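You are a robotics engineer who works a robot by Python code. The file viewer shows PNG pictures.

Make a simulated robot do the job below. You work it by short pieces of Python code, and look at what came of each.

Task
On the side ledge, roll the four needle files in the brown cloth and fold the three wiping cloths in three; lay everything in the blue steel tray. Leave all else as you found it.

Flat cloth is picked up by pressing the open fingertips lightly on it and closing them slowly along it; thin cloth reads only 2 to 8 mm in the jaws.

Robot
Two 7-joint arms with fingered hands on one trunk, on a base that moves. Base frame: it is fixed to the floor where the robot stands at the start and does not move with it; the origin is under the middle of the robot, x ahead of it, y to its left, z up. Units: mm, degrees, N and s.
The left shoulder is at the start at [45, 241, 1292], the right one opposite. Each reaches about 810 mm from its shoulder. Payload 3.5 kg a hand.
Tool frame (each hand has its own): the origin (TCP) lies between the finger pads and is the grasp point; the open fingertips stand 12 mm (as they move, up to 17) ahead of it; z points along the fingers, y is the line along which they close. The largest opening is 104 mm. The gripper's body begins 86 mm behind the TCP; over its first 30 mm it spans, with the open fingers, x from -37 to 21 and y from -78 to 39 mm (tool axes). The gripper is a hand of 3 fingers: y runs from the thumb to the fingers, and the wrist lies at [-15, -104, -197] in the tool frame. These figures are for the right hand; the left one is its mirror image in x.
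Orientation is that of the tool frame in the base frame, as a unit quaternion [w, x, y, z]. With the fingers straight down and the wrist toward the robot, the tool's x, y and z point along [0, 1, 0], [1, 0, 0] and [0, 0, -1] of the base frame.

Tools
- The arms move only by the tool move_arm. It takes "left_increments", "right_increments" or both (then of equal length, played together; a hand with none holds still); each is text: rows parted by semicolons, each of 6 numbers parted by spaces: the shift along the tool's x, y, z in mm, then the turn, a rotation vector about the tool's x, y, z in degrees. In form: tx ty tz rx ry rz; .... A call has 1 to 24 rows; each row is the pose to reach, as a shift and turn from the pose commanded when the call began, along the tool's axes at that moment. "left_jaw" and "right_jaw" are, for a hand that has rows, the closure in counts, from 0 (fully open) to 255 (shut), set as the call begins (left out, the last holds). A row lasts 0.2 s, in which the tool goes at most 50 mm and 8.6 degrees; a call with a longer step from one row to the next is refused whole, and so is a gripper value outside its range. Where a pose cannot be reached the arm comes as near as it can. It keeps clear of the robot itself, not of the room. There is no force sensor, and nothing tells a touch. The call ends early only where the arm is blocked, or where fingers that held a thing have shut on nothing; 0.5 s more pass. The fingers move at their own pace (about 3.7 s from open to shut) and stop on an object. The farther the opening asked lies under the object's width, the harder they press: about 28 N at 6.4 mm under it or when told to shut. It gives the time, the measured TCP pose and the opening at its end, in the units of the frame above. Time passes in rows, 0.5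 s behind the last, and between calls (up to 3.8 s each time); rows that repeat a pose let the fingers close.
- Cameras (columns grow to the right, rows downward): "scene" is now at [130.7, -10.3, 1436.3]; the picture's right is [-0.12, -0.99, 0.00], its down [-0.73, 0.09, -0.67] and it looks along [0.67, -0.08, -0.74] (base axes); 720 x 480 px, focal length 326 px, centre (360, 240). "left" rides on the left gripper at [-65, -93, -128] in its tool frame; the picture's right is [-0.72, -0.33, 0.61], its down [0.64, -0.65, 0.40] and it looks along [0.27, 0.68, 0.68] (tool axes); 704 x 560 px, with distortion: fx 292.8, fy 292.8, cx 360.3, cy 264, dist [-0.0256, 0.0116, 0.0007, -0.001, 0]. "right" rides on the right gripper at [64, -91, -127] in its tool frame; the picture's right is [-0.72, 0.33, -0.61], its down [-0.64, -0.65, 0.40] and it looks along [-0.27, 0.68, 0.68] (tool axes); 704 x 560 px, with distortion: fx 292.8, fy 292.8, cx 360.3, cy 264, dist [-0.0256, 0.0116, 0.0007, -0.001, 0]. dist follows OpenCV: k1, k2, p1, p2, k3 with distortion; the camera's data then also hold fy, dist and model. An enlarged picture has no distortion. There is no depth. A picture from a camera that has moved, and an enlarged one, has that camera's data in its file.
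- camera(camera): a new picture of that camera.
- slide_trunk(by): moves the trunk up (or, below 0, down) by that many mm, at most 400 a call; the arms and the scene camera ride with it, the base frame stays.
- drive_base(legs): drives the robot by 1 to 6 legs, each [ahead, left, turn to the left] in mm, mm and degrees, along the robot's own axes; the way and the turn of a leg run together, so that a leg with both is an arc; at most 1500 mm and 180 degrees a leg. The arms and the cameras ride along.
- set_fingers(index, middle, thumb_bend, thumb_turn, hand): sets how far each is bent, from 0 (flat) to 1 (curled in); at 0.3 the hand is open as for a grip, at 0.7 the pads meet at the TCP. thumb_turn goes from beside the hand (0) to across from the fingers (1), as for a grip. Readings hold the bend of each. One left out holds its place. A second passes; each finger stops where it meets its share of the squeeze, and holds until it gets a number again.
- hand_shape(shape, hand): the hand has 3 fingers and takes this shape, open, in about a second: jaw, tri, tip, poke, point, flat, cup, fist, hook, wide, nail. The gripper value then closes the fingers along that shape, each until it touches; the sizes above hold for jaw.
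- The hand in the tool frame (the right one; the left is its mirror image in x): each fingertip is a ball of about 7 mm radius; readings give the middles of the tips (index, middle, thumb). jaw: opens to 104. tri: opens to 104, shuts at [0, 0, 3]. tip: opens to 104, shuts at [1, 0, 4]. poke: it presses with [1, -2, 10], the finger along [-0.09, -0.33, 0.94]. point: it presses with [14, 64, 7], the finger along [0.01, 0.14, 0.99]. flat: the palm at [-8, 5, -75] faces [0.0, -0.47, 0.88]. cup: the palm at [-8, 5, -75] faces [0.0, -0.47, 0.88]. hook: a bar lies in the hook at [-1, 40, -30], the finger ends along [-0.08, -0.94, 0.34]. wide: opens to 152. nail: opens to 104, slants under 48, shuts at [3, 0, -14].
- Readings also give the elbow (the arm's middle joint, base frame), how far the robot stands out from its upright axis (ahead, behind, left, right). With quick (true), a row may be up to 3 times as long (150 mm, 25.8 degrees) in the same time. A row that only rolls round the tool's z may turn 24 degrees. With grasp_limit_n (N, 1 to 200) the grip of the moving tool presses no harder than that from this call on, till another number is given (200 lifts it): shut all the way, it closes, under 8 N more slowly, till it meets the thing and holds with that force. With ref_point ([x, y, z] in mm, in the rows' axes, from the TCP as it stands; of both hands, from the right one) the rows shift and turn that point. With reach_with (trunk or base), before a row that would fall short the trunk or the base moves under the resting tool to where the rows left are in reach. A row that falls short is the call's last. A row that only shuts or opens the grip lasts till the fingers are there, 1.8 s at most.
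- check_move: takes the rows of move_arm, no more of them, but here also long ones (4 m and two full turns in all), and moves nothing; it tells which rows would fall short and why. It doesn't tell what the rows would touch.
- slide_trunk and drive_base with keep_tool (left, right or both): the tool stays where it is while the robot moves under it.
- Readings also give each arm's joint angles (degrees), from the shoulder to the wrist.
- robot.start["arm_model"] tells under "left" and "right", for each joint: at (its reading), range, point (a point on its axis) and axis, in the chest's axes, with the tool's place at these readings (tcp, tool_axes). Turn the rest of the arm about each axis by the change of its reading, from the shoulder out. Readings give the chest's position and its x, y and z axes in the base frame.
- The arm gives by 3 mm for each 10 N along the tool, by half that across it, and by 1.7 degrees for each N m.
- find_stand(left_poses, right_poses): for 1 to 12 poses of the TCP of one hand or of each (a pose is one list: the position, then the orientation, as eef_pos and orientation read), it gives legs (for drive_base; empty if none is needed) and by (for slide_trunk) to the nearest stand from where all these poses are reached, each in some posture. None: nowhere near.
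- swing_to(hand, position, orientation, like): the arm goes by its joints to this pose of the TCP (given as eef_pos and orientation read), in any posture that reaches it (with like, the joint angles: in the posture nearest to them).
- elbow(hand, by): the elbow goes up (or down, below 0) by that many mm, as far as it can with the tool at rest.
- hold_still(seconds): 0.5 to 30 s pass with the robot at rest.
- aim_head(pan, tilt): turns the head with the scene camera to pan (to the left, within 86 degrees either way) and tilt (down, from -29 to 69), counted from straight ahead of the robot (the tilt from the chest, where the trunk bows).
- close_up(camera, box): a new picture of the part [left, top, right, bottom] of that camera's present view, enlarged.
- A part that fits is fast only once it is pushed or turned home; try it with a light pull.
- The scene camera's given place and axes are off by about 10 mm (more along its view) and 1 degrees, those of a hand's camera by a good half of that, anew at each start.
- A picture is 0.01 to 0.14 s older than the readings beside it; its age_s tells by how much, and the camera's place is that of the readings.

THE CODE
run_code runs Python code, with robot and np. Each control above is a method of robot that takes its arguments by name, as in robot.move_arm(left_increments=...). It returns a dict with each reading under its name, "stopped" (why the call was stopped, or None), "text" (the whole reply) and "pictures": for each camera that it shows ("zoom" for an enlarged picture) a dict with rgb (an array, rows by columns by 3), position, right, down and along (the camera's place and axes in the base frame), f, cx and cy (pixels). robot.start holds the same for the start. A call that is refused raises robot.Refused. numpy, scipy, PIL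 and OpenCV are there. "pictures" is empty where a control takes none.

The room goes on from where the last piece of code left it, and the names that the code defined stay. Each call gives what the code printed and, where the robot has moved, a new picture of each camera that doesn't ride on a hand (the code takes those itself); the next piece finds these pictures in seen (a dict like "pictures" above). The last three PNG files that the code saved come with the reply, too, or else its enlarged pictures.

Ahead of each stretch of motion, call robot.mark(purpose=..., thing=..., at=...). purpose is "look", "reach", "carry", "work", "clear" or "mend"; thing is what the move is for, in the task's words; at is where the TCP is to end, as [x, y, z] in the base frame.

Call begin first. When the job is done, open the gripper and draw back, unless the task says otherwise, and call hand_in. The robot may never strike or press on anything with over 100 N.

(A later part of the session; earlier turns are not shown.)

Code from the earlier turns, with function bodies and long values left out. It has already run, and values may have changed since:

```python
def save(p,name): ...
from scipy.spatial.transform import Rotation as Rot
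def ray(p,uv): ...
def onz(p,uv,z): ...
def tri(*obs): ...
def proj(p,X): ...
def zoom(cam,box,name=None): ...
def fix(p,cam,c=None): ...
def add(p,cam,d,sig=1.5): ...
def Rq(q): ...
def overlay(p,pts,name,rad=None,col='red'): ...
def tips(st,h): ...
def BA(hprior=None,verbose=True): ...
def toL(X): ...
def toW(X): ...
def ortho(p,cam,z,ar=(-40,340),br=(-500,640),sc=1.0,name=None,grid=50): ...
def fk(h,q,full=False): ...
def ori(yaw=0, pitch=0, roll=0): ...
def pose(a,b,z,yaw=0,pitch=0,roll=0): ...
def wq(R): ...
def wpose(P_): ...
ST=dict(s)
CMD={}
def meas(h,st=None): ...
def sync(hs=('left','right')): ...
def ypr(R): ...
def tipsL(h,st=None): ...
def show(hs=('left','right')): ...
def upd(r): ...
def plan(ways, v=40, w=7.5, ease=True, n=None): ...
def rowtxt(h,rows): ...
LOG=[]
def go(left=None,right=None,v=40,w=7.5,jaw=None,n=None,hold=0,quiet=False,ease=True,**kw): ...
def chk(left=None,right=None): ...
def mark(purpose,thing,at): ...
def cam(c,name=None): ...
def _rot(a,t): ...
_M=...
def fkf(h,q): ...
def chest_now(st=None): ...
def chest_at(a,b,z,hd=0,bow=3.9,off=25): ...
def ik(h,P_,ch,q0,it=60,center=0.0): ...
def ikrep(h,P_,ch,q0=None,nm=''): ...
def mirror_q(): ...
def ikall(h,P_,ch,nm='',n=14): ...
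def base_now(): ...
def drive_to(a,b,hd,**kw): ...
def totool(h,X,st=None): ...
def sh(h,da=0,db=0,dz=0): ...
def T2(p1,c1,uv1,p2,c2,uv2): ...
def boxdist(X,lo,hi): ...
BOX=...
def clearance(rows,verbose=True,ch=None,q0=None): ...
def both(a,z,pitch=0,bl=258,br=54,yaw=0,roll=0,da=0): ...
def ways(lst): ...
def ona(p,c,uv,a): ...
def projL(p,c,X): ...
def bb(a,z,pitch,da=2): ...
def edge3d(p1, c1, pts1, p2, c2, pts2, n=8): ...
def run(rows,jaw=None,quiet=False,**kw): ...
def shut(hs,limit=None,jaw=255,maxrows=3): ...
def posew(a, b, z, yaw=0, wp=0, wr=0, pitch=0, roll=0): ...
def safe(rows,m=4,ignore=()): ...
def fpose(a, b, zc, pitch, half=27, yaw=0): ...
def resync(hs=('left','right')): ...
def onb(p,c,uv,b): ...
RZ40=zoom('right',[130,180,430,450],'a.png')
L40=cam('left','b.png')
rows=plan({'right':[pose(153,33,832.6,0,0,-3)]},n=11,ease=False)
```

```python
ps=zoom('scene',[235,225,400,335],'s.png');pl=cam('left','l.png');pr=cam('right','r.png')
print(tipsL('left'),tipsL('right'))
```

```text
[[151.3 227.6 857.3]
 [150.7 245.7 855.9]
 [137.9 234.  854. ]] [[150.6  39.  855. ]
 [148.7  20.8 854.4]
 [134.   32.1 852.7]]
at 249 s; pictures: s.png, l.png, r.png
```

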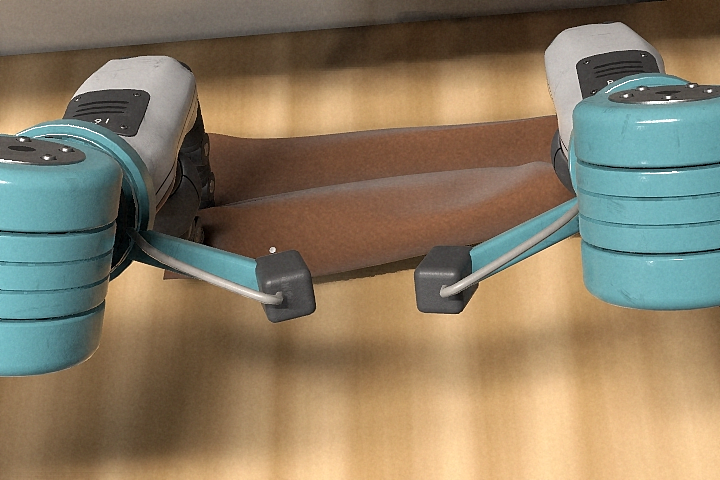

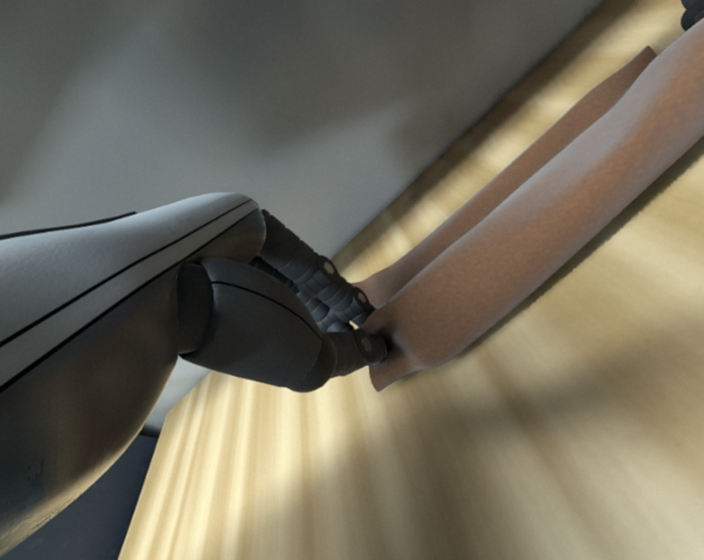

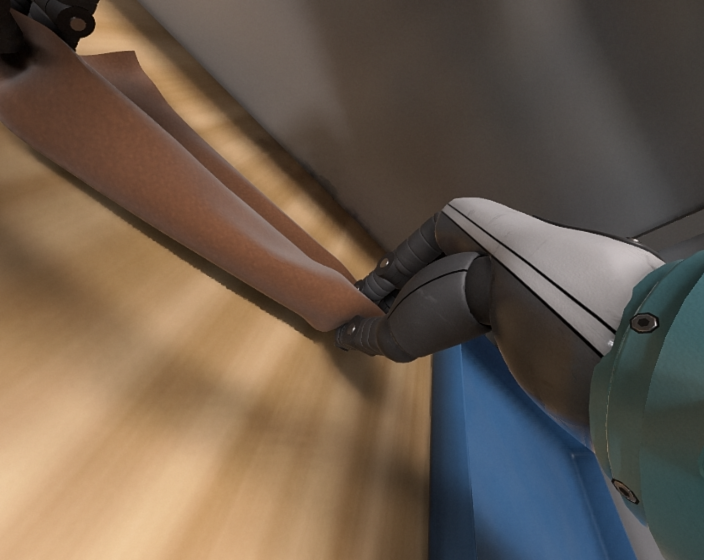

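```python
def LR(a,z,p,bl=235,br=32,rr=-3): return pose(a+1,bl,z+1,0,p),pose(a-1,br,z-1,0,p,rr)
W=ways([LR(138,878,20),LR(122,883,30),LR(100,872,42),LR(84,848,52)])
rows=plan(W,v=16,w=5)
print(len(rows['left']));safe(rows,m=0,ignore=('ledge',));print(clearance(rows))
mark('work','brown cloth with the needle files: roll it up',[84,133,848])
run(rows)
ps=zoom('scene',[235,225,400,335],'s.png');pl=cam('left','l.png');pr=cam('right','r.png')
print(tipsL('left'),tipsL('right'))
```

```text
10
left ikerr 0.0 {'ledge': (41, 'palm', 9)} q [  57.   22. -124.   88.  -42.  -94.  131.] elbow [-135.  447. 1087.] j6min -94 j4max 102
right ikerr 0.0 {'ledge': (39, 'palm', 9)} q [  46.   19. -109.   84.  -49.  -90.  120.] elbow [-161. -198. 1050.] j6min -90 j4max 98
left ikerr 0.0 {'ledge': (41, 'palm', 9)} q [  57.   22. -124.   88.  -42.  -94.  131.] elbow [-135.  447. 1087.] j6min -94 j4max 102
right ikerr 0.0 {'ledge': (39, 'palm', 9)} q [  46.   19. -109.   84.  -49.  -90.  120.] elbow [-161. -198. 1050.] j6min -90 j4max 98
{'left': ({'shelf': (98, 'wrist', 0), 'ledge': (41, 'palm', 9), 'wall': (118, 'knuckle', 0), 'side': (607, 'cam', 0), 'cab': (147, 'elbow', 9), 'tray': (251, 'cam', 7)}, np.float64(0.00010620130368182634), array([  56.7,   22.4, -124.5,   88.3,  -42. ,  -93.5,  131.3])), 'right': ({'shelf': (100, 'wrist', 0), 'ledge': (39, 'palm', 9), 'wall': (120, 'knuckle', 0), 'side': (162, 'elbow', 4), 'cab': (499, 'cam', 0), 'tray': (90, 'palm', 9)}, np.float64(0.00014043503922698237), array([  46.3,   18.7, -109.4,   83.7,  -48.5,  -90.3,  119.6]))}
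left tcp [ 84.7 235.  849.4] ypr [-0.3 52.2  0.3] err [-0.3 -0.   0.4] w 0.0 elbow [-141.6  450.9 1083. ] q [54.9, 23.3, -122.0, 87.9, -44.2, -92.3, 129.9]
right tcp [ 82.4  32.2 846.7] ypr [-0.1 51.8 -3.3] err [-0.6  0.2 -0.3] w 0.0 elbow [-162.1 -196.9 1051. ] q [46.1, 18.4, -109.4, 83.3, -48.3, -90.5, 119.5]
[[ 89.4 227.5 849.4]
 [ 89.9 245.6 848.1]
 [ 81.7 233.9 838.1]] [[ 88.5  38.7 846.4]
 [ 87.4  20.8 845.8]
 [ 77.8  33.  834.8]]
at 252 s; pictures: scene, s.png, l.png, r.png
```

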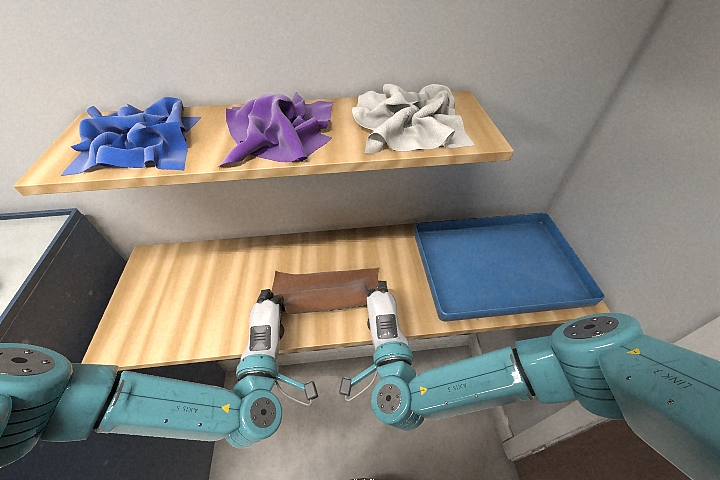

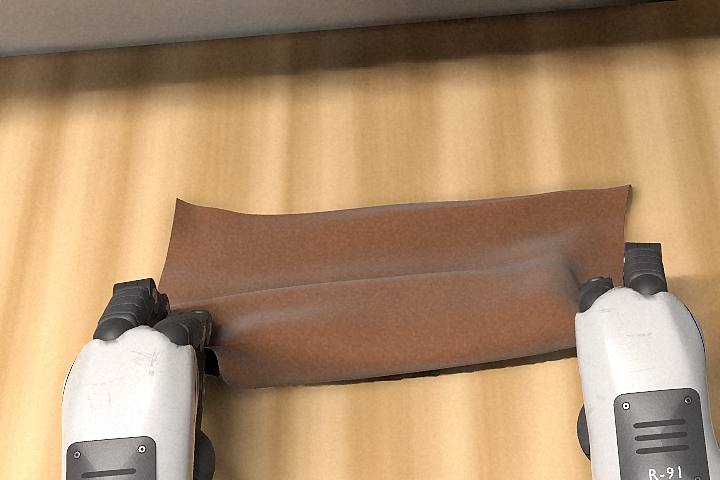

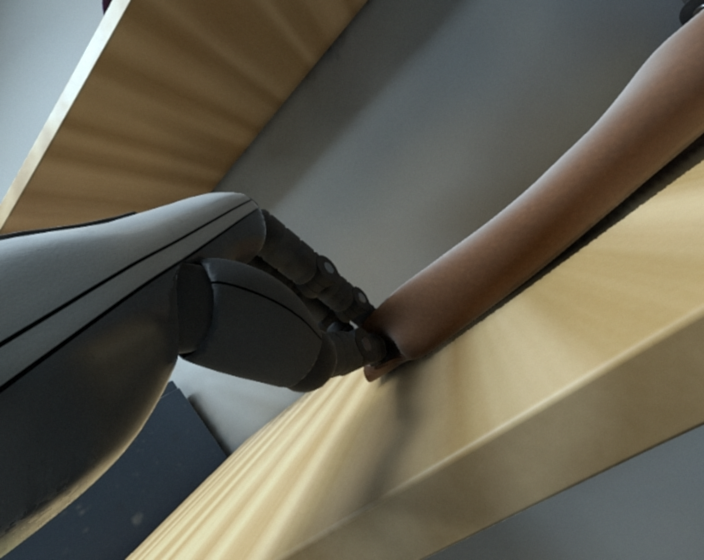

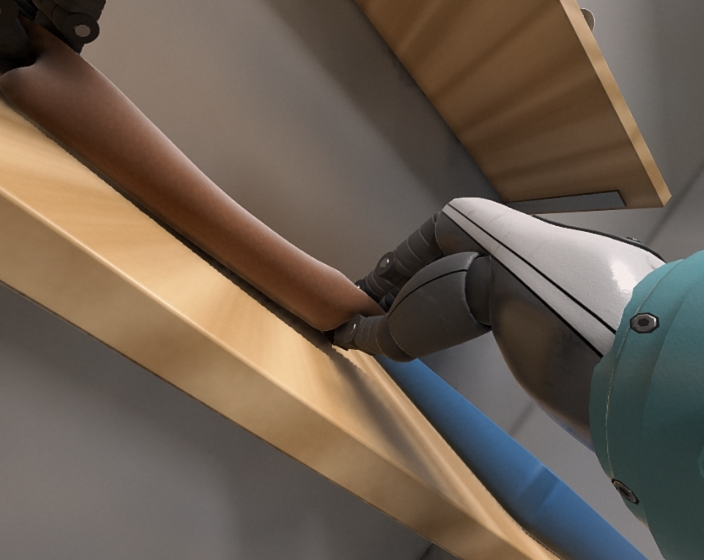

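```python
ortho(ps,'scene',823,(20,220),(-30,300),2.6,'o.png',20)
zl=zoom('left',[330,250,500,400],'l.png');zr=zoom('right',[250,220,420,370],'r.png')
fs=fix(ps,'scene')
for n,uv in dict(tl=(177,199),tr=(631,185),mid=(400,207)).items(): print(n,toL(onz(fs,uv,822)))
```

```text
tl [186.1 248.9 822. ]
tr [168.4  10.8 822. ]
mid [167.8 132.6 822. ]
at 252 s; pictures: o.png, l.png, r.png
```

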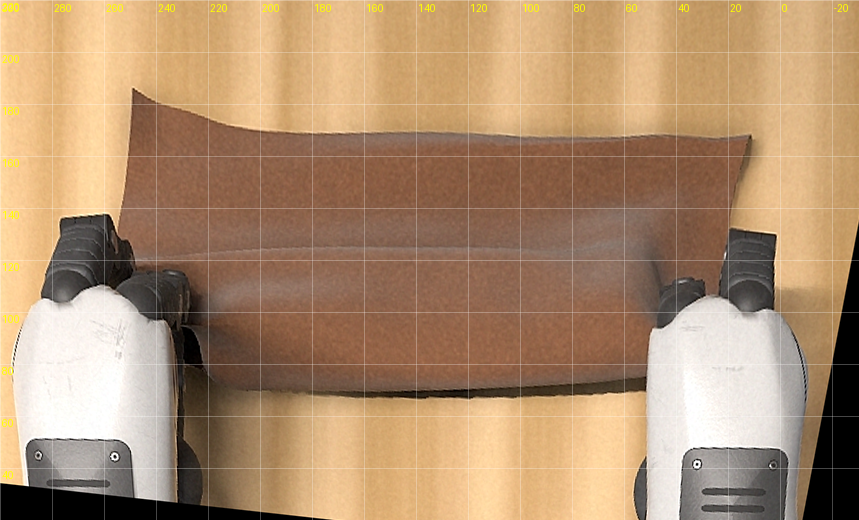

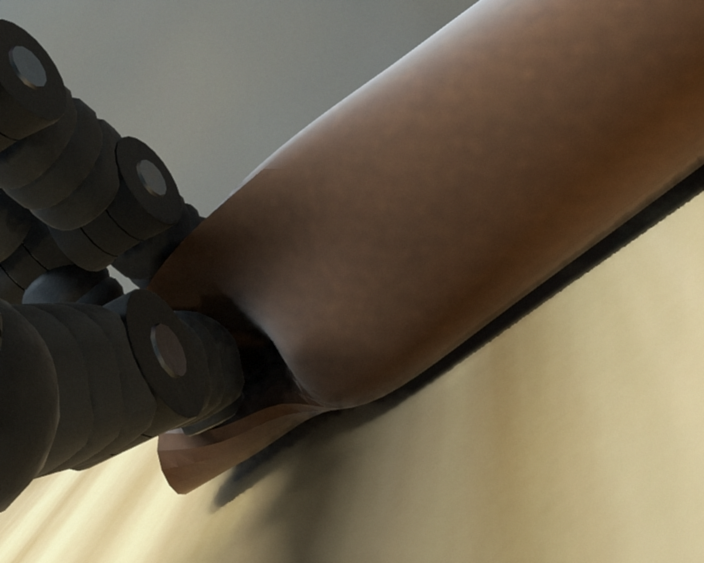

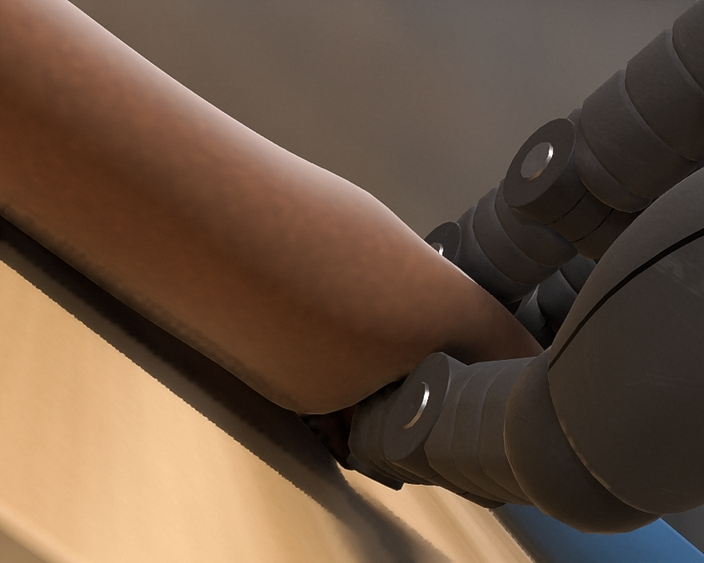

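```python
p=cam('scene','s.png');f=fix(p,'scene')
print(LOG[-1])
for uv in [(505,440),(515,460),(585,404),(700,345),(720,325),(680,352)]:
    print(uv,'z0',toL(onz(f,uv,0)),'b',onb(p,'scene',uv,-458))
z=zoom('scene',[470,290,720,480],'z.png')
print(BOX)
```

```text
time_s: 251.3
left_eef_pos: [572.4, 144.3, 849.4]
left_orientation: [0.334, 0.685, 0.581, 0.286]
left_grip_width: 0.0
left_shape: jaw
left_bend: [0.7, 0.71, 0.69, 1.0]
left_fingertips: [[-7.5, 2.9, 3.7], [10.6, 2.1, 4.9], [-1.1, -10.8, 4.5]]
left_joint angles: [54.9, 23.3, -122.0, 87.9, -44.2, -92.3, 129.9]
left_elbow: [384.0, 394.0, 1083.0]
right_eef_pos: [537.3, -55.4, 846.7]
right_orientation: [0.35, 0.694, 0.572, 0.263]
right_grip_width: 0.0
right_shape: jaw
right_bend: [0.69, 0.71, 0.7, 1.0]
right_fingertips: [[6.8, 3.5, 4.6], [-11.1, 2.4, 5.1], [1.0, -12.2, 3.7]]
right_joint angles: [46.1, 18.4, -109.4, 83.3, -48.3, -90.5, 119.5]
right_elbow: [259.0, -242.0, 1051.0]
left joints allow a turn about the tool's z of: [130.0, -130.0]
right joints allow a turn about the tool's z of: [100.0, -310.0]
trunk travel left (down, up): [-372.0, 382.0]
robot x, y, heading: [73.5, 103.4, -9.4]
stands out: [500.0, 240.0, 410.0, 380.0]
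chest position: [101.8, 97.4, 1278.6]
chest axes: [[0.9845, -0.1579, -0.0766], [0.1584, 0.9874, 0.0], [0.0757, -0.0122, 0.9971]]
head pan, tilt: [-6.6, 47.6]
(505, 440) z0 [ -88.7 -461.4    0. ] b [ -89.8 -458.     8.5]
(515, 460) z0 [-153.4 -472.5   -0. ] b [-156.4 -458.    36.3]
(585, 404) z0 [  -2.7 -830.3    0. ] b [-110.4 -458.   572.7]
(700, 345) z0 [  173.3 -1479.7     0. ] b [-114.6 -458.   925.1]
(720, 325) z0 [  252.7 -1648.7     0. ] b [-104.5 -458.   973.9]
(680, 352) z0 [  153.4 -1366.8     0. ] b [-110.1 -458.   886.2]
{'shelf': ([109, -168, 1140], [305, 518, 1158]), 'ledge': ([-3, -452, 795], [305, 601, 820]), 'wall': ([302, -500, 0], [400, 900, 2000]), 'side': ([-900, -600, 0], [400, -456, 2200]), 'cab': ([-175, 622, 0], [300, 1300, 965]), 'tray': ([20, -432, 820], [272, -86, 855])}
at 252 s; pictures: s.png, z.png
```

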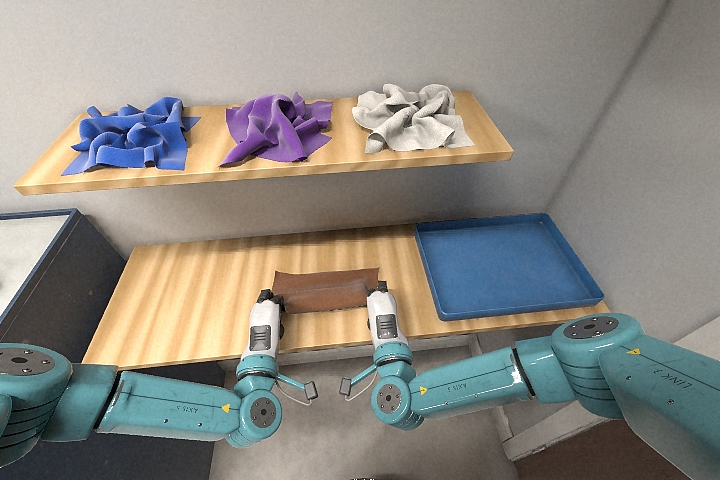

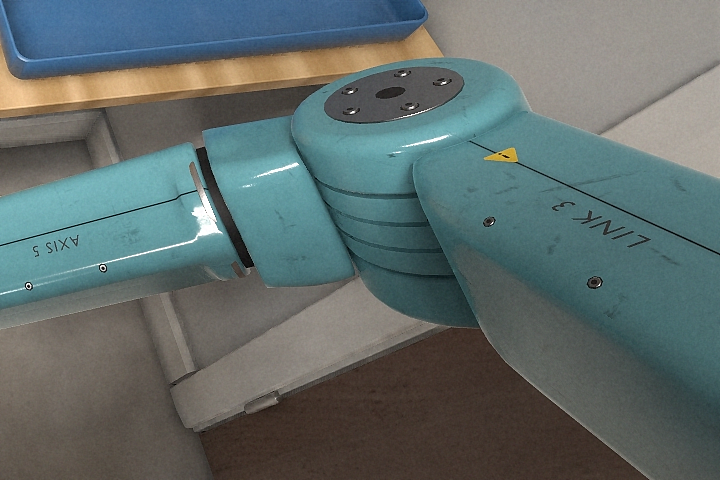

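```python
BOX['frame']=([-200,-600,0],[-95,-440,2200])
print(chest_now()[0],base_now())
for (a,b,hd,z) in [(-401,-20,0,1278),(-360,-20,0,1278),(-340,-20,-10,1278),(-360,-40,-15,1278),(-330,-20,-20,1278),(-330,0,-15,1278),(-330,0,-15,1230)]:
    ch=chest_at(a,b,z,hd,4.4,28);print('---',a,b,hd,z)
    for pt in (35,):
        rows={'left':[pose(170,-150,900,0,45),pose(236,-150,846,0,pt)],'right':[pose(168,-353,900,0,45,-3),pose(234,-353,844,0,pt,-3)]}
        q0={h:ikrep(h,rows[h][1],ch) for h in rows}
        clearance(rows,ch=ch,q0=q0)
```

```text
[-372.1  112.6 1278.6] (np.float64(-400.97203723176426), np.float64(113.92606626055876), np.float64(-0.09250209780175389))
--- -401 -20 0 1278
 left err 165.4 q [ 55. -23. -60.   2. -63. -39. 116.] elbow [-136.   80. 1118.] wrist [ 62. -14. 944.] reach 581
 right err 0.0 q [ 25.  26. -23.  66. -26. -12.  57.] elbow [-232. -381. 1026.] wrist [  35. -358.  946.] reach 519
left ikerr 116.6 {'ledge': (1, 'wrist', 0), 'tray': (21, 'knuckle', 1)} q [ 50. -21. -53.  17. -63. -43. 105.] elbow [-145.   91. 1098.] j6min -44 j4max 17
right ikerr 0.0 {'side': (5, 'elbow', 0), 'tray': (18, 'cam', 1), 'frame': (0, 'elbow', 1)} q [ 25.  26. -23.  66. -27. -12.  59.] elbow [-232. -382. 1027.] j6min -12 j4max 91
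--- -360 -20 0 1278
 left err 176.6 q [ 51. -23. -66.   2. -63. -44. 120.] elbow [-108.   79. 1103.] wrist [ 79. -15. 917.] reach 581
 right err 0.0 q [ 16.  29. -21.  77. -27. -16.  59.] elbow [-232. -398. 1018.] wrist [  35. -358.  946.] reach 489
left ikerr 488.9 {'tray': (21, 'knuckle', 1)} q [   6.  -23. -115.    2. -112.  -65.  172.] elbow [-318.   79. 1009.] j6min -65 j4max 2
right ikerr 0.0 {'side': (-10, 'elbow', 1), 'tray': (18, 'cam', 1), 'frame': (-15, 'elbow', 1)} q [ 16.  30. -22.  77. -28. -16.  61.] elbow [-231. -400. 1020.] j6min -16 j4max 99
--- -340 -20 -10 1278
 left err 0.0 q [ 38. -12. -60.  46. -54. -59.  97.] elbow [ -97.   91. 1043.] wrist [  37. -135.  948.] reach 556
 right err 0.0 q [ 25.  23. -32.  72. -25. -14.  56.] elbow [-233. -390. 1020.] wrist [  35. -358.  946.] reach 504
left ikerr 0.0 {'tray': (21, 'knuckle', 1)} q [ 38. -12. -61.  46. -53. -59.  97.] elbow [ -97.   91. 1044.] j6min -73 j4max 70
right ikerr 0.0 {'side': (-2, 'elbow', 1), 'tray': (18, 'cam', 1), 'frame': (-8, 'elbow', 1)} q [ 25.  24. -33.  72. -26. -15.  58.] elbow [-232. -392. 1021.] j6min -15 j4max 95
--- -360 -40 -15 1278
 left err 0.0 q [ 35.  -4. -54.  56. -53. -59.  92.] elbow [-102.   95. 1027.] wrist [  37. -135.  948.] reach 539
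 right err 0.0 q [ 33.  14. -37.  59. -29. -12.  57.] elbow [-231. -381. 1028.] wrist [  35. -358.  946.] reach 532
left ikerr 0.0 {'tray': (21, 'knuckle', 1)} q [ 35.  -4. -54.  56. -53. -59.  93.] elbow [-101.   95. 1027.] j6min -72 j4max 77
right ikerr 0.0 {'side': (-2, 'elbow', 0), 'tray': (18, 'cam', 1), 'frame': (0, 'elbow', 1)} q [ 34.  14. -37.  59. -30. -12.  58.] elbow [-231. -382. 1029.] j6min -14 j4max 87
--- -330 -20 -20 1278
 left err 0.0 q [ 29.  -2. -51.  65. -56. -65.  90.] elbow [ -81.  111. 1010.] wrist [  37. -135.  948.] reach 521
 right err 0.0 q [ 34.  15. -41.  61. -25. -10.  55.] elbow [-232. -373. 1029.] wrist [  35. -358.  946.] reach 529
left ikerr 0.0 {'tray': (21, 'knuckle', 1)} q [ 29.  -2. -51.  65. -55. -65.  90.] elbow [ -80.  111. 1011.] j6min -77 j4max 82
right ikerr 0.0 {'side': (10, 'elbow', 0), 'tray': (18, 'cam', 1), 'frame': (8, 'elbow', 1)} q [ 34.  15. -41.  61. -25. -10.  55.] elbow [-232. -374. 1029.] j6min -11 j4max 88
--- -330 0 -15 1278
 left err 0.0 q [ 36. -10. -58.  51. -54. -63.  95.] elbow [ -81.  103. 1034.] wrist [  37. -135.  948.] reach 549
 right err 0.0 q [ 30.  22. -37.  66. -22. -11.  54.] elbow [-232. -374. 1027.] wrist [  35. -358.  946.] reach 517
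left ikerr 0.0 {'tray': (21, 'knuckle', 1)} q [ 36. -10. -58.  51. -54. -64.  95.] elbow [ -81.  104. 1035.] j6min -77 j4max 72
right ikerr 0.0 {'side': (16, 'elbow', 1), 'tray': (18, 'cam', 1), 'frame': (7, 'elbow', 1)} q [ 30.  22. -37.  66. -23. -11.  55.] elbow [-232. -374. 1028.] j6min -11 j4max 91
--- -330 0 -15 1230
 left err 0.0 q [ 35.  -7. -56.  65. -50. -68.  84.] elbow [-78. 118. 982.] wrist [  37. -135.  948.] reach 521
 right err 0.0 q [ 32.  28. -41.  78. -11. -20.  50.] elbow [-237. -403.  994.] wrist [  35. -358.  946.] reach 488
left ikerr 0.0 {'tray': (21, 'knuckle', 1)} q [ 35.  -7. -56.  65. -50. -68.  84.] elbow [-77. 118. 982.] j6min -80 j4max 82
right ikerr 0.0 {'side': (-18, 'elbow', 0), 'tray': (18, 'cam', 1), 'frame': (-15, 'elbow', 1)} q [ 32.  28. -42.  78. -12. -20.  51.] elbow [-236. -404.  996.] j6min -20 j4max 101
at 252 s; pictures: none, as the robot has not moved
```

```python
print({k:robot.start[k] for k in robot.start if 'stands' in k})
print([l.split('stands out: ')[1].split('\n')[0] for l in LOG[:400:25] if 'stands out' in l])
for (a,b,hd,z) in [(-330,20,-20,1278),(-330,40,-25,1278),(-350,10,-25,1278),(-310,50,-25,1278),(-320,30,-30,1278),(-300,60,-30,1278)]:
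    ch=chest_at(a,b,z,hd,4.4,28);print('---',a,b,hd,z)
    for pt in (35,):
        rows={'left':[pose(170,-150,900,0,45),pose(236,-150,846,0,pt)],'right':[pose(168,-353,900,0,45,-3),pose(234,-353,844,0,pt,-3)]}
        q0={h:ikrep(h,rows[h][1],ch) for h in rows}
        clearance(rows,ch=ch,q0=q0)
```

```text
{'stands out': [510.0, 240.0, 550.0, 490.0]}
['[490.0, 240.0, 600.0, 440.0]', '[500.0, 240.0, 490.0, 400.0]', '[600.0, 240.0, 530.0, 410.0]', '[660.0, 240.0, 480.0, 340.0]', '[600.0, 240.0, 420.0, 370.0]']
--- -330 20 -20 1278
 left err 0.0 q [ 35.  -8. -55.  52. -54. -66.  95.] elbow [ -70.  109. 1032.] wrist [  37. -135.  948.] reach 546
 right err 0.0 q [ 37.  18. -42.  57. -20.  -5.  53.] elbow [-228. -351. 1040.] wrist [  35. -358.  946.] reach 538
left ikerr 0.0 {'tray': (21, 'knuckle', 1)} q [ 35.  -8. -56.  52. -54. -66.  96.] elbow [ -69.  110. 1032.] j6min -80 j4max 71
right ikerr 0.0 {'side': (30, 'elbow', 0), 'tray': (18, 'cam', 1), 'frame': (27, 'elbow', 1)} q [ 37.  18. -42.  57. -20.  -5.  53.] elbow [-228. -351. 1040.] j6min -7 j4max 85
--- -330 40 -25 1278
 left err 0.0 q [ 35.  -7. -53.  53. -55. -68.  96.] elbow [ -60.  115. 1030.] wrist [  37. -135.  948.] reach 544
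 right err 0.0 q [ 44.  11. -45.  43. -30.   2.  63.] elbow [-219. -321. 1057.] wrist [  35. -358.  946.] reach 560
left ikerr 0.0 {'tray': (21, 'knuckle', 1)} q [ 35.  -7. -53.  53. -54. -69.  96.] elbow [ -59.  115. 1030.] j6min -82 j4max 71
right ikerr 0.0 {'side': (43, 'elbow', 0), 'tray': (18, 'cam', 1), 'frame': (44, 'wrist', 0)} q [ 44.  11. -45.  43. -31.   2.  64.] elbow [-219. -321. 1057.] j6min -4 j4max 77
--- -350 10 -25 1278
 left err 0.0 q [ 33.  -2. -49.  59. -54. -66.  93.] elbow [ -75.  111. 1020.] wrist [  37. -135.  948.] reach 533
 right err 0.0 q [ 51.   9. -66.  37. -93.  -8. 144.] elbow [-211. -345. 1079.] wrist [  35. -358.  946.] reach 568
left ikerr 0.0 {'tray': (21, 'knuckle', 1)} q [ 33.  -2. -49.  59. -54. -66.  93.] elbow [ -74.  111. 1021.] j6min -78 j4max 77
right ikerr 0.1 {'side': (-11, 'elbow', 0), 'tray': (18, 'cam', 1), 'frame': (18, 'fore', 0)} q [ 43.   1. -27.  37. -80.   6.  93.] elbow [-218. -309. 1055.] j6min -16 j4max 75
--- -310 50 -25 1278
 left err 0.0 q [ 34.  -9. -54.  54. -56. -71.  96.] elbow [ -49.  119. 1028.] wrist [  37. -135.  948.] reach 543
 right err 0.0 q [ 41.  17. -48.  51. -19.  -0.  55.] elbow [-222. -330. 1052.] wrist [  35. -358.  946.] reach 548
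left ikerr 0.0 {'tray': (21, 'knuckle', 1)} q [ 34.  -8. -54.  54. -55. -71.  96.] elbow [ -49.  119. 1028.] j6min -84 j4max 70
right ikerr 0.0 {'tray': (18, 'cam', 1), 'frame': (44, 'wrist', 0)} q [ 41.  17. -48.  51. -19.  -0.  55.] elbow [-222. -330. 1052.] j6min -3 j4max 81
--- -320 30 -30 1278
 left err 0.0 q [ 27.  -1. -46.  66. -58. -71.  91.] elbow [ -54.  123. 1007.] wrist [  37. -135.  948.] reach 518
 right err 0.0 q [ 56.  10. -82.  38. -93. -12. 156.] elbow [-204. -341. 1091.] wrist [  35. -358.  946.] reach 567
left ikerr 0.0 {'tray': (21, 'knuckle', 1)} q [ 27.  -1. -46.  66. -57. -71.  91.] elbow [ -54.  123. 1007.] j6min -83 j4max 80
right ikerr 0.0 {'side': (-9, 'elbow', 0), 'tray': (18, 'cam', 1), 'frame': (19, 'fore', 0)} q [  54.    9.  -75.   38. -101.   -9.  158.] elbow [-207. -338. 1085.] j6min -18 j4max 75
--- -300 60 -30 1278
 left err 0.0 q [ 30.  -6. -50.  60. -58. -74.  94.] elbow [ -38.  126. 1016.] wrist [  37. -135.  948.] reach 532
 right err 0.0 q [ 57.  16. -86.  43. -94. -13. 161.] elbow [-200. -338. 1096.] wrist [  35. -358.  946.] reach 561
left ikerr 0.0 {'tray': (21, 'knuckle', 1)} q [ 30.  -6. -50.  60. -57. -74.  94.] elbow [ -37.  126. 1016.] j6min -86 j4max 73
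right ikerr 0.0 {'side': (0, 'elbow', 0), 'tray': (18, 'cam', 1), 'frame': (24, 'fore', 0)} q [ 55.  15. -81.  43. -99. -11. 162.] elbow [-203. -335. 1091.] j6min -19 j4max 76
at 252 s; pictures: none, as the robot has not moved
```

```python
def ride(P_,b0,b1):
    R0=Rot.from_euler('z',b1[2]-b0[2],degrees=True)
    return (R0.apply(P_[0]-[b0[0],b0[1],0])+[b1[0],b1[1],0],R0*P_[1])
def simulate(stages):
    # stages: ('go',ways,v) or ('drive',(a,b,hd)); nothing moves
    keep=dict(CMD);ch=chest_now();bs=base_now();q={h:np.array(ST[h+'_joint angles']) for h in CMD}
    try:
        for s in stages:
            if s[0]=='drive':
                R0=Rot.from_euler('z',s[1][2]-bs[2],degrees=True)
                ch=(R0.apply(ch[0]-[bs[0],bs[1],0])+[s[1][0],s[1][1],0],R0.as_matrix()@ch[1])
                for h in CMD: CMD[h]=ride(CMD[h],bs,s[1])
                bs=s[1];rows={h:[CMD[h]] for h in CMD};print('drive',s[1],{h:CMD[h][0].round(0) for h in CMD})
            elif s[0]=='trunk':
                ch=(ch[0]+[0,0,s[1]],ch[1])
                for h in CMD: CMD[h]=sh(h,0,0,s[1])
                rows={h:[CMD[h]] for h in CMD};print('trunk',s[1])
            else:
                rows=plan(s[1],s[2] if len(s)>2 else 30);print('go',len(next(iter(rows.values()))))
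            o=clearance(rows,ch=ch,q0=q)
            for h in rows: q[h]=o[h][2];CMD[h]=rows[h][-1]
    finally:
        CMD.update(keep)
def LT(a,z,p,s=-380): return LR(a,z,p,235+s,32+s)
for stand in [(-340,25,-15),(-340,45,-20),(-370,15,-15),(-320,60,-22)]:
    print('=====')
    simulate([('go',ways([LR(95,890,45),LR(105,950,28)])),('drive',stand),('go',ways([LT(165,945,25),LT(175,890,25),LT(232,846,28)]))])
```

```text
=====
go 5
left ikerr 0.0 {} q [  76.   35. -111.  116.   -6.  -81.  108.] elbow [-109.  507. 1184.] j6min -91 j4max 116
right ikerr 0.0 {} q [ 62.  28. -95. 112. -10. -87.  93.] elbow [-117. -246. 1125.] j6min -89 j4max 112
drive (-340, 25, -15) {'left': array([181.,  12., 951.]), 'right': array([ 127., -184.,  949.])}
left ikerr 0.0 {'shelf': (5, 'elbow', 0)} q [  76.   35. -111.  116.   -6.  -81.  108.] elbow [  43.  330. 1184.] j6min -81 j4max 116
right ikerr 0.0 {'side': (-5, 'elbow', 0), 'frame': (-21, 'elbow', 0)} q [ 62.  28. -95. 112. -10. -87.  93.] elbow [-158. -395. 1125.] j6min -87 j4max 112
go 11
left ikerr 0.0 {'shelf': (-6, 'elbow', 1), 'wall': (43, 'knuckle', 10), 'tray': (21, 'knuckle', 10)} q [  61.  -11. -106.   45.   -0.  -70.  113.] elbow [ -21.  103. 1112.] j6min -95 j4max 113
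right ikerr 0.0 {'side': (-66, 'elbow', 2), 'tray': (19, 'knuckle', 10), 'frame': (-66, 'elbow', 1)} q [ 56.  34. -86.  65. -27. -21. 103.] elbow [-186. -414. 1114.] j6min -81 j4max 113
=====
go 5
left ikerr 0.0 {} q [  76.   35. -111.  116.   -6.  -81.  108.] elbow [-109.  507. 1184.] j6min -91 j4max 116
right ikerr 0.0 {} q [ 62.  28. -95. 112. -10. -87.  93.] elbow [-117. -246. 1125.] j6min -89 j4max 112
drive (-340, 45, -20) {'left': array([178., -14., 951.]), 'right': array([ 107., -204.,  949.])}
left ikerr 0.0 {'shelf': (-18, 'elbow', 0)} q [  76.   35. -111.  116.   -6.  -81.  108.] elbow [  68.  315. 1184.] j6min -81 j4max 116
right ikerr 0.0 {'side': (0, 'elbow', 0), 'frame': (-16, 'elbow', 0)} q [ 62.  28. -95. 112. -10. -87.  93.] elbow [-196. -390. 1125.] j6min -87 j4max 112
go 11
left ikerr 0.0 {'shelf': (-25, 'elbow', 1), 'wall': (43, 'knuckle', 10), 'tray': (21, 'knuckle', 10)} q [  62.   -8. -105.   47.    1.  -73.  114.] elbow [  -6.  106. 1112.] j6min -98 j4max 113
right ikerr 0.0 {'side': (-66, 'elbow', 3), 'tray': (19, 'knuckle', 10), 'frame': (-39, 'elbow', 1)} q [ 56.  26. -81.  54. -27. -12.  96.] elbow [-199. -374. 1104.] j6min -80 j4max 112
=====
go 5
left ikerr 0.0 {} q [  76.   35. -111.  116.   -6.  -81.  108.] elbow [-109.  507. 1184.] j6min -91 j4max 116
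right ikerr 0.0 {} q [ 62.  28. -95. 112. -10. -87.  93.] elbow [-117. -246. 1125.] j6min -89 j4max 112
drive (-370, 15, -15) {'left': array([151.,   2., 951.]), 'right': array([  97., -194.,  949.])}
left ikerr 0.0 {'shelf': (33, 'elbow', 0)} q [  76.   35. -111.  116.   -6.  -81.  108.] elbow [  13.  320. 1184.] j6min -81 j4max 116
right ikerr 0.0 {'side': (-15, 'elbow', 0), 'frame': (-31, 'elbow', 0)} q [ 62.  28. -95. 112. -10. -87.  93.] elbow [-188. -405. 1125.] j6min -87 j4max 112
go 11
left ikerr 0.0 {'shelf': (23, 'elbow', 1), 'wall': (43, 'knuckle', 10), 'tray': (21, 'knuckle', 10)} q [  62.  -11. -106.   38.    0.  -64.  112.] elbow [ -50.   90. 1115.] j6min -91 j4max 113
right ikerr 0.0 {'side': (-66, 'elbow', 2), 'tray': (19, 'knuckle', 10), 'frame': (-51, 'elbow', 0)} q [ 57.  27. -84.  54. -26. -17. 100.] elbow [-193. -396. 1109.] j6min -81 j4max 112
=====
go 5
left ikerr 0.0 {} q [  76.   35. -111.  116.   -6.  -81.  108.] elbow [-109.  507. 1184.] j6min -91 j4max 116
right ikerr 0.0 {} q [ 62.  28. -95. 112. -10. -87.  93.] elbow [-117. -246. 1125.] j6min -89 j4max 112
drive (-320, 60, -22) {'left': array([196., -17., 951.]), 'right': array([ 118., -204.,  949.])}
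left ikerr 0.0 {'shelf': (-38, 'elbow', 0)} q [  76.   35. -111.  116.   -6.  -81.  108.] elbow [  97.  316. 1184.] j6min -81 j4max 116
right ikerr 0.0 {'side': (11, 'elbow', 0), 'frame': (-5, 'elbow', 0)} q [ 62.  28. -95. 112. -10. -87.  93.] elbow [-191. -379. 1125.] j6min -87 j4max 112
go 11
left ikerr 0.0 {'shelf': (-50, 'elbow', 1), 'wall': (43, 'knuckle', 10), 'tray': (21, 'knuckle', 10)} q [  61.   -8. -105.   50.    1.  -78.  115.] elbow [  15.  112. 1110.] j6min -101 j4max 114
right ikerr 0.0 {'side': (-60, 'elbow', 5), 'tray': (19, 'knuckle', 10), 'frame': (-36, 'elbow', 1)} q [ 55.  27. -80.  56. -27. -11.  95.] elbow [-200. -369. 1103.] j6min -80 j4max 112
at 252 s; pictures: none, as the robot has not moved
```

```python
def elbow_sim(h,P_,ch,q,by):
    q,e,pts=ik(h,P_,ch,q,25);z0=pts[3][2];rg=_M[h]['rg'];prev=None
    for k in range(400):
        t,T,pp,axs=fkf(h,q);J=np.r_[np.cross(axs,t-pp).T,200*axs.T];nv=np.linalg.svd(J)[2][-1]
        dE=ch[1]@np.cross(axs[:3],pp[3]-pp[:3]).T@nv[:3]
        if dE[2]*by<0: nv=-nv
        if prev is not None and nv@prev<0: break
        prev=nv;q2=q+nv*1.5
        if (q2<rg[:,0]+3).any() or (q2>rg[:,1]-3).any(): break
        q,e,pts=ik(h,P_,ch,q2,10)
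        if abs(pts[3][2]-z0)>=abs(by): break
    return q,pts[3][2]-z0
def simulate(stages,q0=None):
    keep=dict(CMD);ch=chest_now();bs=base_now();q={h:np.array(ST[h+'_joint angles']) for h in CMD}
    try:
        for s in stages:
            if s[0]=='drive':
                R0=Rot.from_euler('z',s[1][2]-bs[2],degrees=True)
                ch=(R0.apply(ch[0]-[bs[0],bs[1],0])+[s[1][0],s[1][1],0],R0.as_matrix()@ch[1])
                for h in CMD: CMD[h]=ride(CMD[h],bs,s[1])
                bs=s[1];rows={h:[CMD[h]] for h in CMD};print('drive',s[1],{h:CMD[h][0].round(0) for h in CMD})
            elif s[0]=='trunk':
                ch=(ch[0]+[0,0,s[1]],ch[1])
                for h in CMD: CMD[h]=sh(h,0,0,s[1])
                rows={h:[CMD[h]] for h in CMD};print('trunk',s[1])
            elif s[0]=='elbow':
                h=s[1];q[h],dz=elbow_sim(h,CMD[h],ch,q[h],s[2]);rows={h:[CMD[h]]};print('elbow',h,round(dz))
            else:
                rows=plan(s[1],s[2] if len(s)>2 else 30);print('go',len(next(iter(rows.values()))))
            o=clearance(rows,ch=ch,q0=q)
            for h in rows: q[h]=o[h][2];CMD[h]=rows[h][-1]
    finally:
        CMD.update(keep)
print(_M['right']['rg'].tolist())
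for stand,eb in [((-370,25,-18),-120),((-370,25,-18),-160),((-350,45,-20),-140)]:
    print('=====')
    simulate([('go',ways([LR(95,890,45),LR(105,945,25)])),('elbow','right',eb),('drive',stand),('go',ways([LT(165,940,20),LT(175,890,20),LT(232,846,22)]))])
```

```text
[[-66.0, 170.0], [-23.0, 147.0], [-147.0, 147.0], [2.0, 144.0], [-164.0, 164.0], [-115.0, 115.0], [-172.0, 172.0]]
=====
go 6
left ikerr 0.0 {} q [  76.   35. -110.  116.   -2.  -79.  107.] elbow [-108.  507. 1187.] j6min -91 j4max 116
right ikerr 0.0 {} q [ 62.  28. -94. 112.  -6. -86.  92.] elbow [-116. -245. 1127.] j6min -90 j4max 112
elbow right -122
right ikerr 0.0 {} q [ 24.  16. -50. 112. -25. -75.  54.] elbow [-233. -191. 1006.] j6min -75 j4max 112
drive (-370, 25, -18) {'left': array([150., -16., 946.]), 'right': array([  85., -208.,  944.])}
left ikerr 0.0 {'shelf': (18, 'elbow', 0)} q [  76.   35. -110.  116.   -2.  -79.  107.] elbow [  30.  308. 1187.] j6min -79 j4max 116
right ikerr 0.0 {} q [ 24.  16. -50. 112. -25. -75.  54.] elbow [-304. -317. 1006.] j6min -75 j4max 112
go 11
left ikerr 0.0 {'shelf': (10, 'elbow', 1), 'wall': (38, 'knuckle', 10), 'tray': (20, 'knuckle', 10)} q [  65.   -7. -103.   43.    8.  -64.  108.] elbow [ -29.   98. 1125.] j6min -90 j4max 112
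right ikerr 0.0 {'wall': (40, 'knuckle', 10), 'side': (-30, 'elbow', 5), 'tray': (18, 'knuckle', 10), 'frame': (0, 'fore', 5)} q [ 51.  17. -55.  46.  25. -16.  22.] elbow [-203. -351. 1085.] j6min -71 j4max 110
=====
go 6
left ikerr 0.0 {} q [  76.   35. -110.  116.   -2.  -79.  107.] elbow [-108.  507. 1187.] j6min -91 j4max 116
right ikerr 0.0 {} q [ 62.  28. -94. 112.  -6. -86.  92.] elbow [-116. -245. 1127.] j6min -90 j4max 112
elbow right -148
right ikerr 0.0 {} q [  9.  -3. -29. 112. -32. -63.  29.] elbow [-303.  -99.  979.] j6min -63 j4max 112
drive (-370, 25, -18) {'left': array([150., -16., 946.]), 'right': array([  85., -208.,  944.])}
left ikerr 0.0 {'shelf': (18, 'elbow', 0)} q [  76.   35. -110.  116.   -2.  -79.  107.] elbow [  30.  308. 1187.] j6min -79 j4max 116
right ikerr 0.0 {} q [  9.  -3. -29. 112. -32. -63.  29.] elbow [-342. -208.  979.] j6min -63 j4max 112
go 11
left ikerr 0.0 {'shelf': (10, 'elbow', 1), 'wall': (38, 'knuckle', 10), 'tray': (20, 'knuckle', 10)} q [  65.   -7. -103.   43.    8.  -64.  108.] elbow [ -29.   98. 1125.] j6min -90 j4max 112
right ikerr 0.0 {'wall': (40, 'knuckle', 10), 'side': (37, 'elbow', 5), 'tray': (18, 'knuckle', 10)} q [ 44.  10. -29.  46.  29. -21.  -7.] elbow [-208. -320. 1063.] j6min -62 j4max 110
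=====
go 6
left ikerr 0.0 {} q [  76.   35. -110.  116.   -2.  -79.  107.] elbow [-108.  507. 1187.] j6min -91 j4max 116
right ikerr 0.0 {} q [ 62.  28. -94. 112.  -6. -86.  92.] elbow [-116. -245. 1127.] j6min -90 j4max 112
elbow right -141
right ikerr 0.0 {} q [ 16.   8. -39. 112. -29. -70.  42.] elbow [-269. -152.  987.] j6min -70 j4max 112
drive (-350, 45, -20) {'left': array([168., -14., 946.]), 'right': array([  97., -204.,  944.])}
left ikerr 0.0 {'shelf': (-9, 'elbow', 0)} q [  76.   35. -110.  116.   -2.  -79.  107.] elbow [  59.  314. 1187.] j6min -79 j4max 116
right ikerr 0.0 {} q [ 16.   8. -39. 112. -29. -70.  42.] elbow [-316. -250.  987.] j6min -70 j4max 112
go 11
left ikerr 0.0 {'shelf': (-16, 'elbow', 1), 'wall': (38, 'knuckle', 10), 'tray': (20, 'knuckle', 10)} q [  64.   -7. -103.   45.    8.  -69.  109.] elbow [  -8.  107. 1123.] j6min -93 j4max 112
right ikerr 0.0 {'wall': (40, 'knuckle', 10), 'side': (7, 'elbow', 5), 'tray': (18, 'knuckle', 10), 'frame': (26, 'fore', 5)} q [ 47.  16. -44.  48.  33. -18.   4.] elbow [-206. -332. 1072.] j6min -67 j4max 111
at 252 s; pictures: none, as the robot has not moved
```

```python
simulate([('go',ways([LR(95,890,45),LR(105,945,25)])),('elbow','right',-143),('elbow','left',-110),('drive',(-365,28,-18)),('go',ways([LT(165,940,20),LT(175,890,20),LT(232,846,22)]))])
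mark('carry','brown cloth roll with the needle files, to the blue steel tray',[232,-246,846])
W=ways([LR(95,890,45),LR(105,945,25)])
go(W['left'],W['right'],v=22,w=6)
r=upd(robot.elbow(hand='right',by=-143));print(r['stopped'],r['text'][:200]);
r=upd(robot.elbow(hand='left',by=-110));print(r['stopped'],r['text'][:200]);show()
ps=zoom('scene',[225,185,410,320],'s.png');pl=cam('left','l.png');pr=cam('right','r.png')
```

```text
go 6
left ikerr 0.0 {} q [  76.   35. -110.  116.   -2.  -79.  107.] elbow [-108.  507. 1187.] j6min -91 j4max 116
right ikerr 0.0 {} q [ 62.  28. -94. 112.  -6. -86.  92.] elbow [-116. -245. 1127.] j6min -90 j4max 112
elbow right -143
right ikerr 0.0 {} q [ 14.   6. -37. 112. -29. -68.  39.] elbow [-276. -142.  984.] j6min -68 j4max 112
elbow left -112
left ikerr 0.0 {} q [ 42.  35. -69. 116. -12. -75.  76.] elbow [-186.  506. 1075.] j6min -75 j4max 116
drive (-365, 28, -18) {'left': array([155., -13., 946.]), 'right': array([  90., -205.,  944.])}
left ikerr 0.0 {} q [ 42.  35. -69. 116. -12. -75.  76.] elbow [ -40.  335. 1075.] j6min -75 j4max 116
right ikerr 0.0 {} q [ 14.   6. -37. 112. -29. -68.  39.] elbow [-325. -254.  984.] j6min -68 j4max 112
go 11
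left ikerr 0.0 {'wall': (38, 'knuckle', 10), 'tray': (20, 'knuckle', 10)} q [ 51.  -8. -70.  43. -20. -63.  92.] elbow [ -55.  107. 1083.] j6min -90 j4max 112
right ikerr 0.0 {'wall': (40, 'knuckle', 10), 'side': (6, 'elbow', 5), 'tray': (18, 'knuckle', 10), 'frame': (25, 'fore', 5)} q [ 45.  14. -40.  48.  28. -20.   5.] elbow [-208. -336. 1068.] j6min -66 j4max 111
left tcp [105.3 235.  946.5] ypr [-0.2 25.4  0.3] err [-0.7  0.   0.5] w 0.0 elbow [-108.   506.1 1186. ] q [76.4, 35.3, -110.1, 116.0, -2.4, -79.5, 106.4]
right tcp [103.5  32.2 944.6] ypr [-0.1 24.9 -3. ] err [-0.5  0.2  0.6] w 0.0 elbow [-114.7 -244.9 1127. ] q [62.5, 28.4, -93.9, 111.8, -5.6, -86.4, 92.4]
None time_s: 255.2
left_eef_pos: [592.9, 140.8, 946.2]
left_orientation: [0.166, 0.744, 0.631, 0.144]
left_grip_width: 0.0
left_shape: jaw
left_bend: [0.7, 0.71, 0.69, 1.0]
left_fingertips: [[-7.5, 2.9, 3.
None time_s: 256.7
left_eef_pos: [592.7, 140.8, 946.4]
left_orientation: [0.167, 0.744, 0.632, 0.14]
left_grip_width: 0.0
left_shape: jaw
left_bend: [0.7, 0.71, 0.69, 1.0]
left_fingertips: [[-7.5, 2.9, 3.7
left tcp [105.3 234.8 946.4] ypr [ 0.  25.2 -0.2] err [-0.7 -0.2  0.4] w 0.0 elbow [-184.3  507.8 1078. ] q [42.8, 35.6, -70.5, 116.0, -12.0, -75.4, 76.9]
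right tcp [104.   32.4 944.3] ypr [-0.1 25.  -3.1] err [-0.   0.4  0.3] w 0.0 elbow [-260.1 -161.3  989. ] q [17.9, 10.0, -41.4, 111.7, -27.9, -71.3, 44.6]
at 257 s; pictures: scene, s.png, l.png, r.png
```

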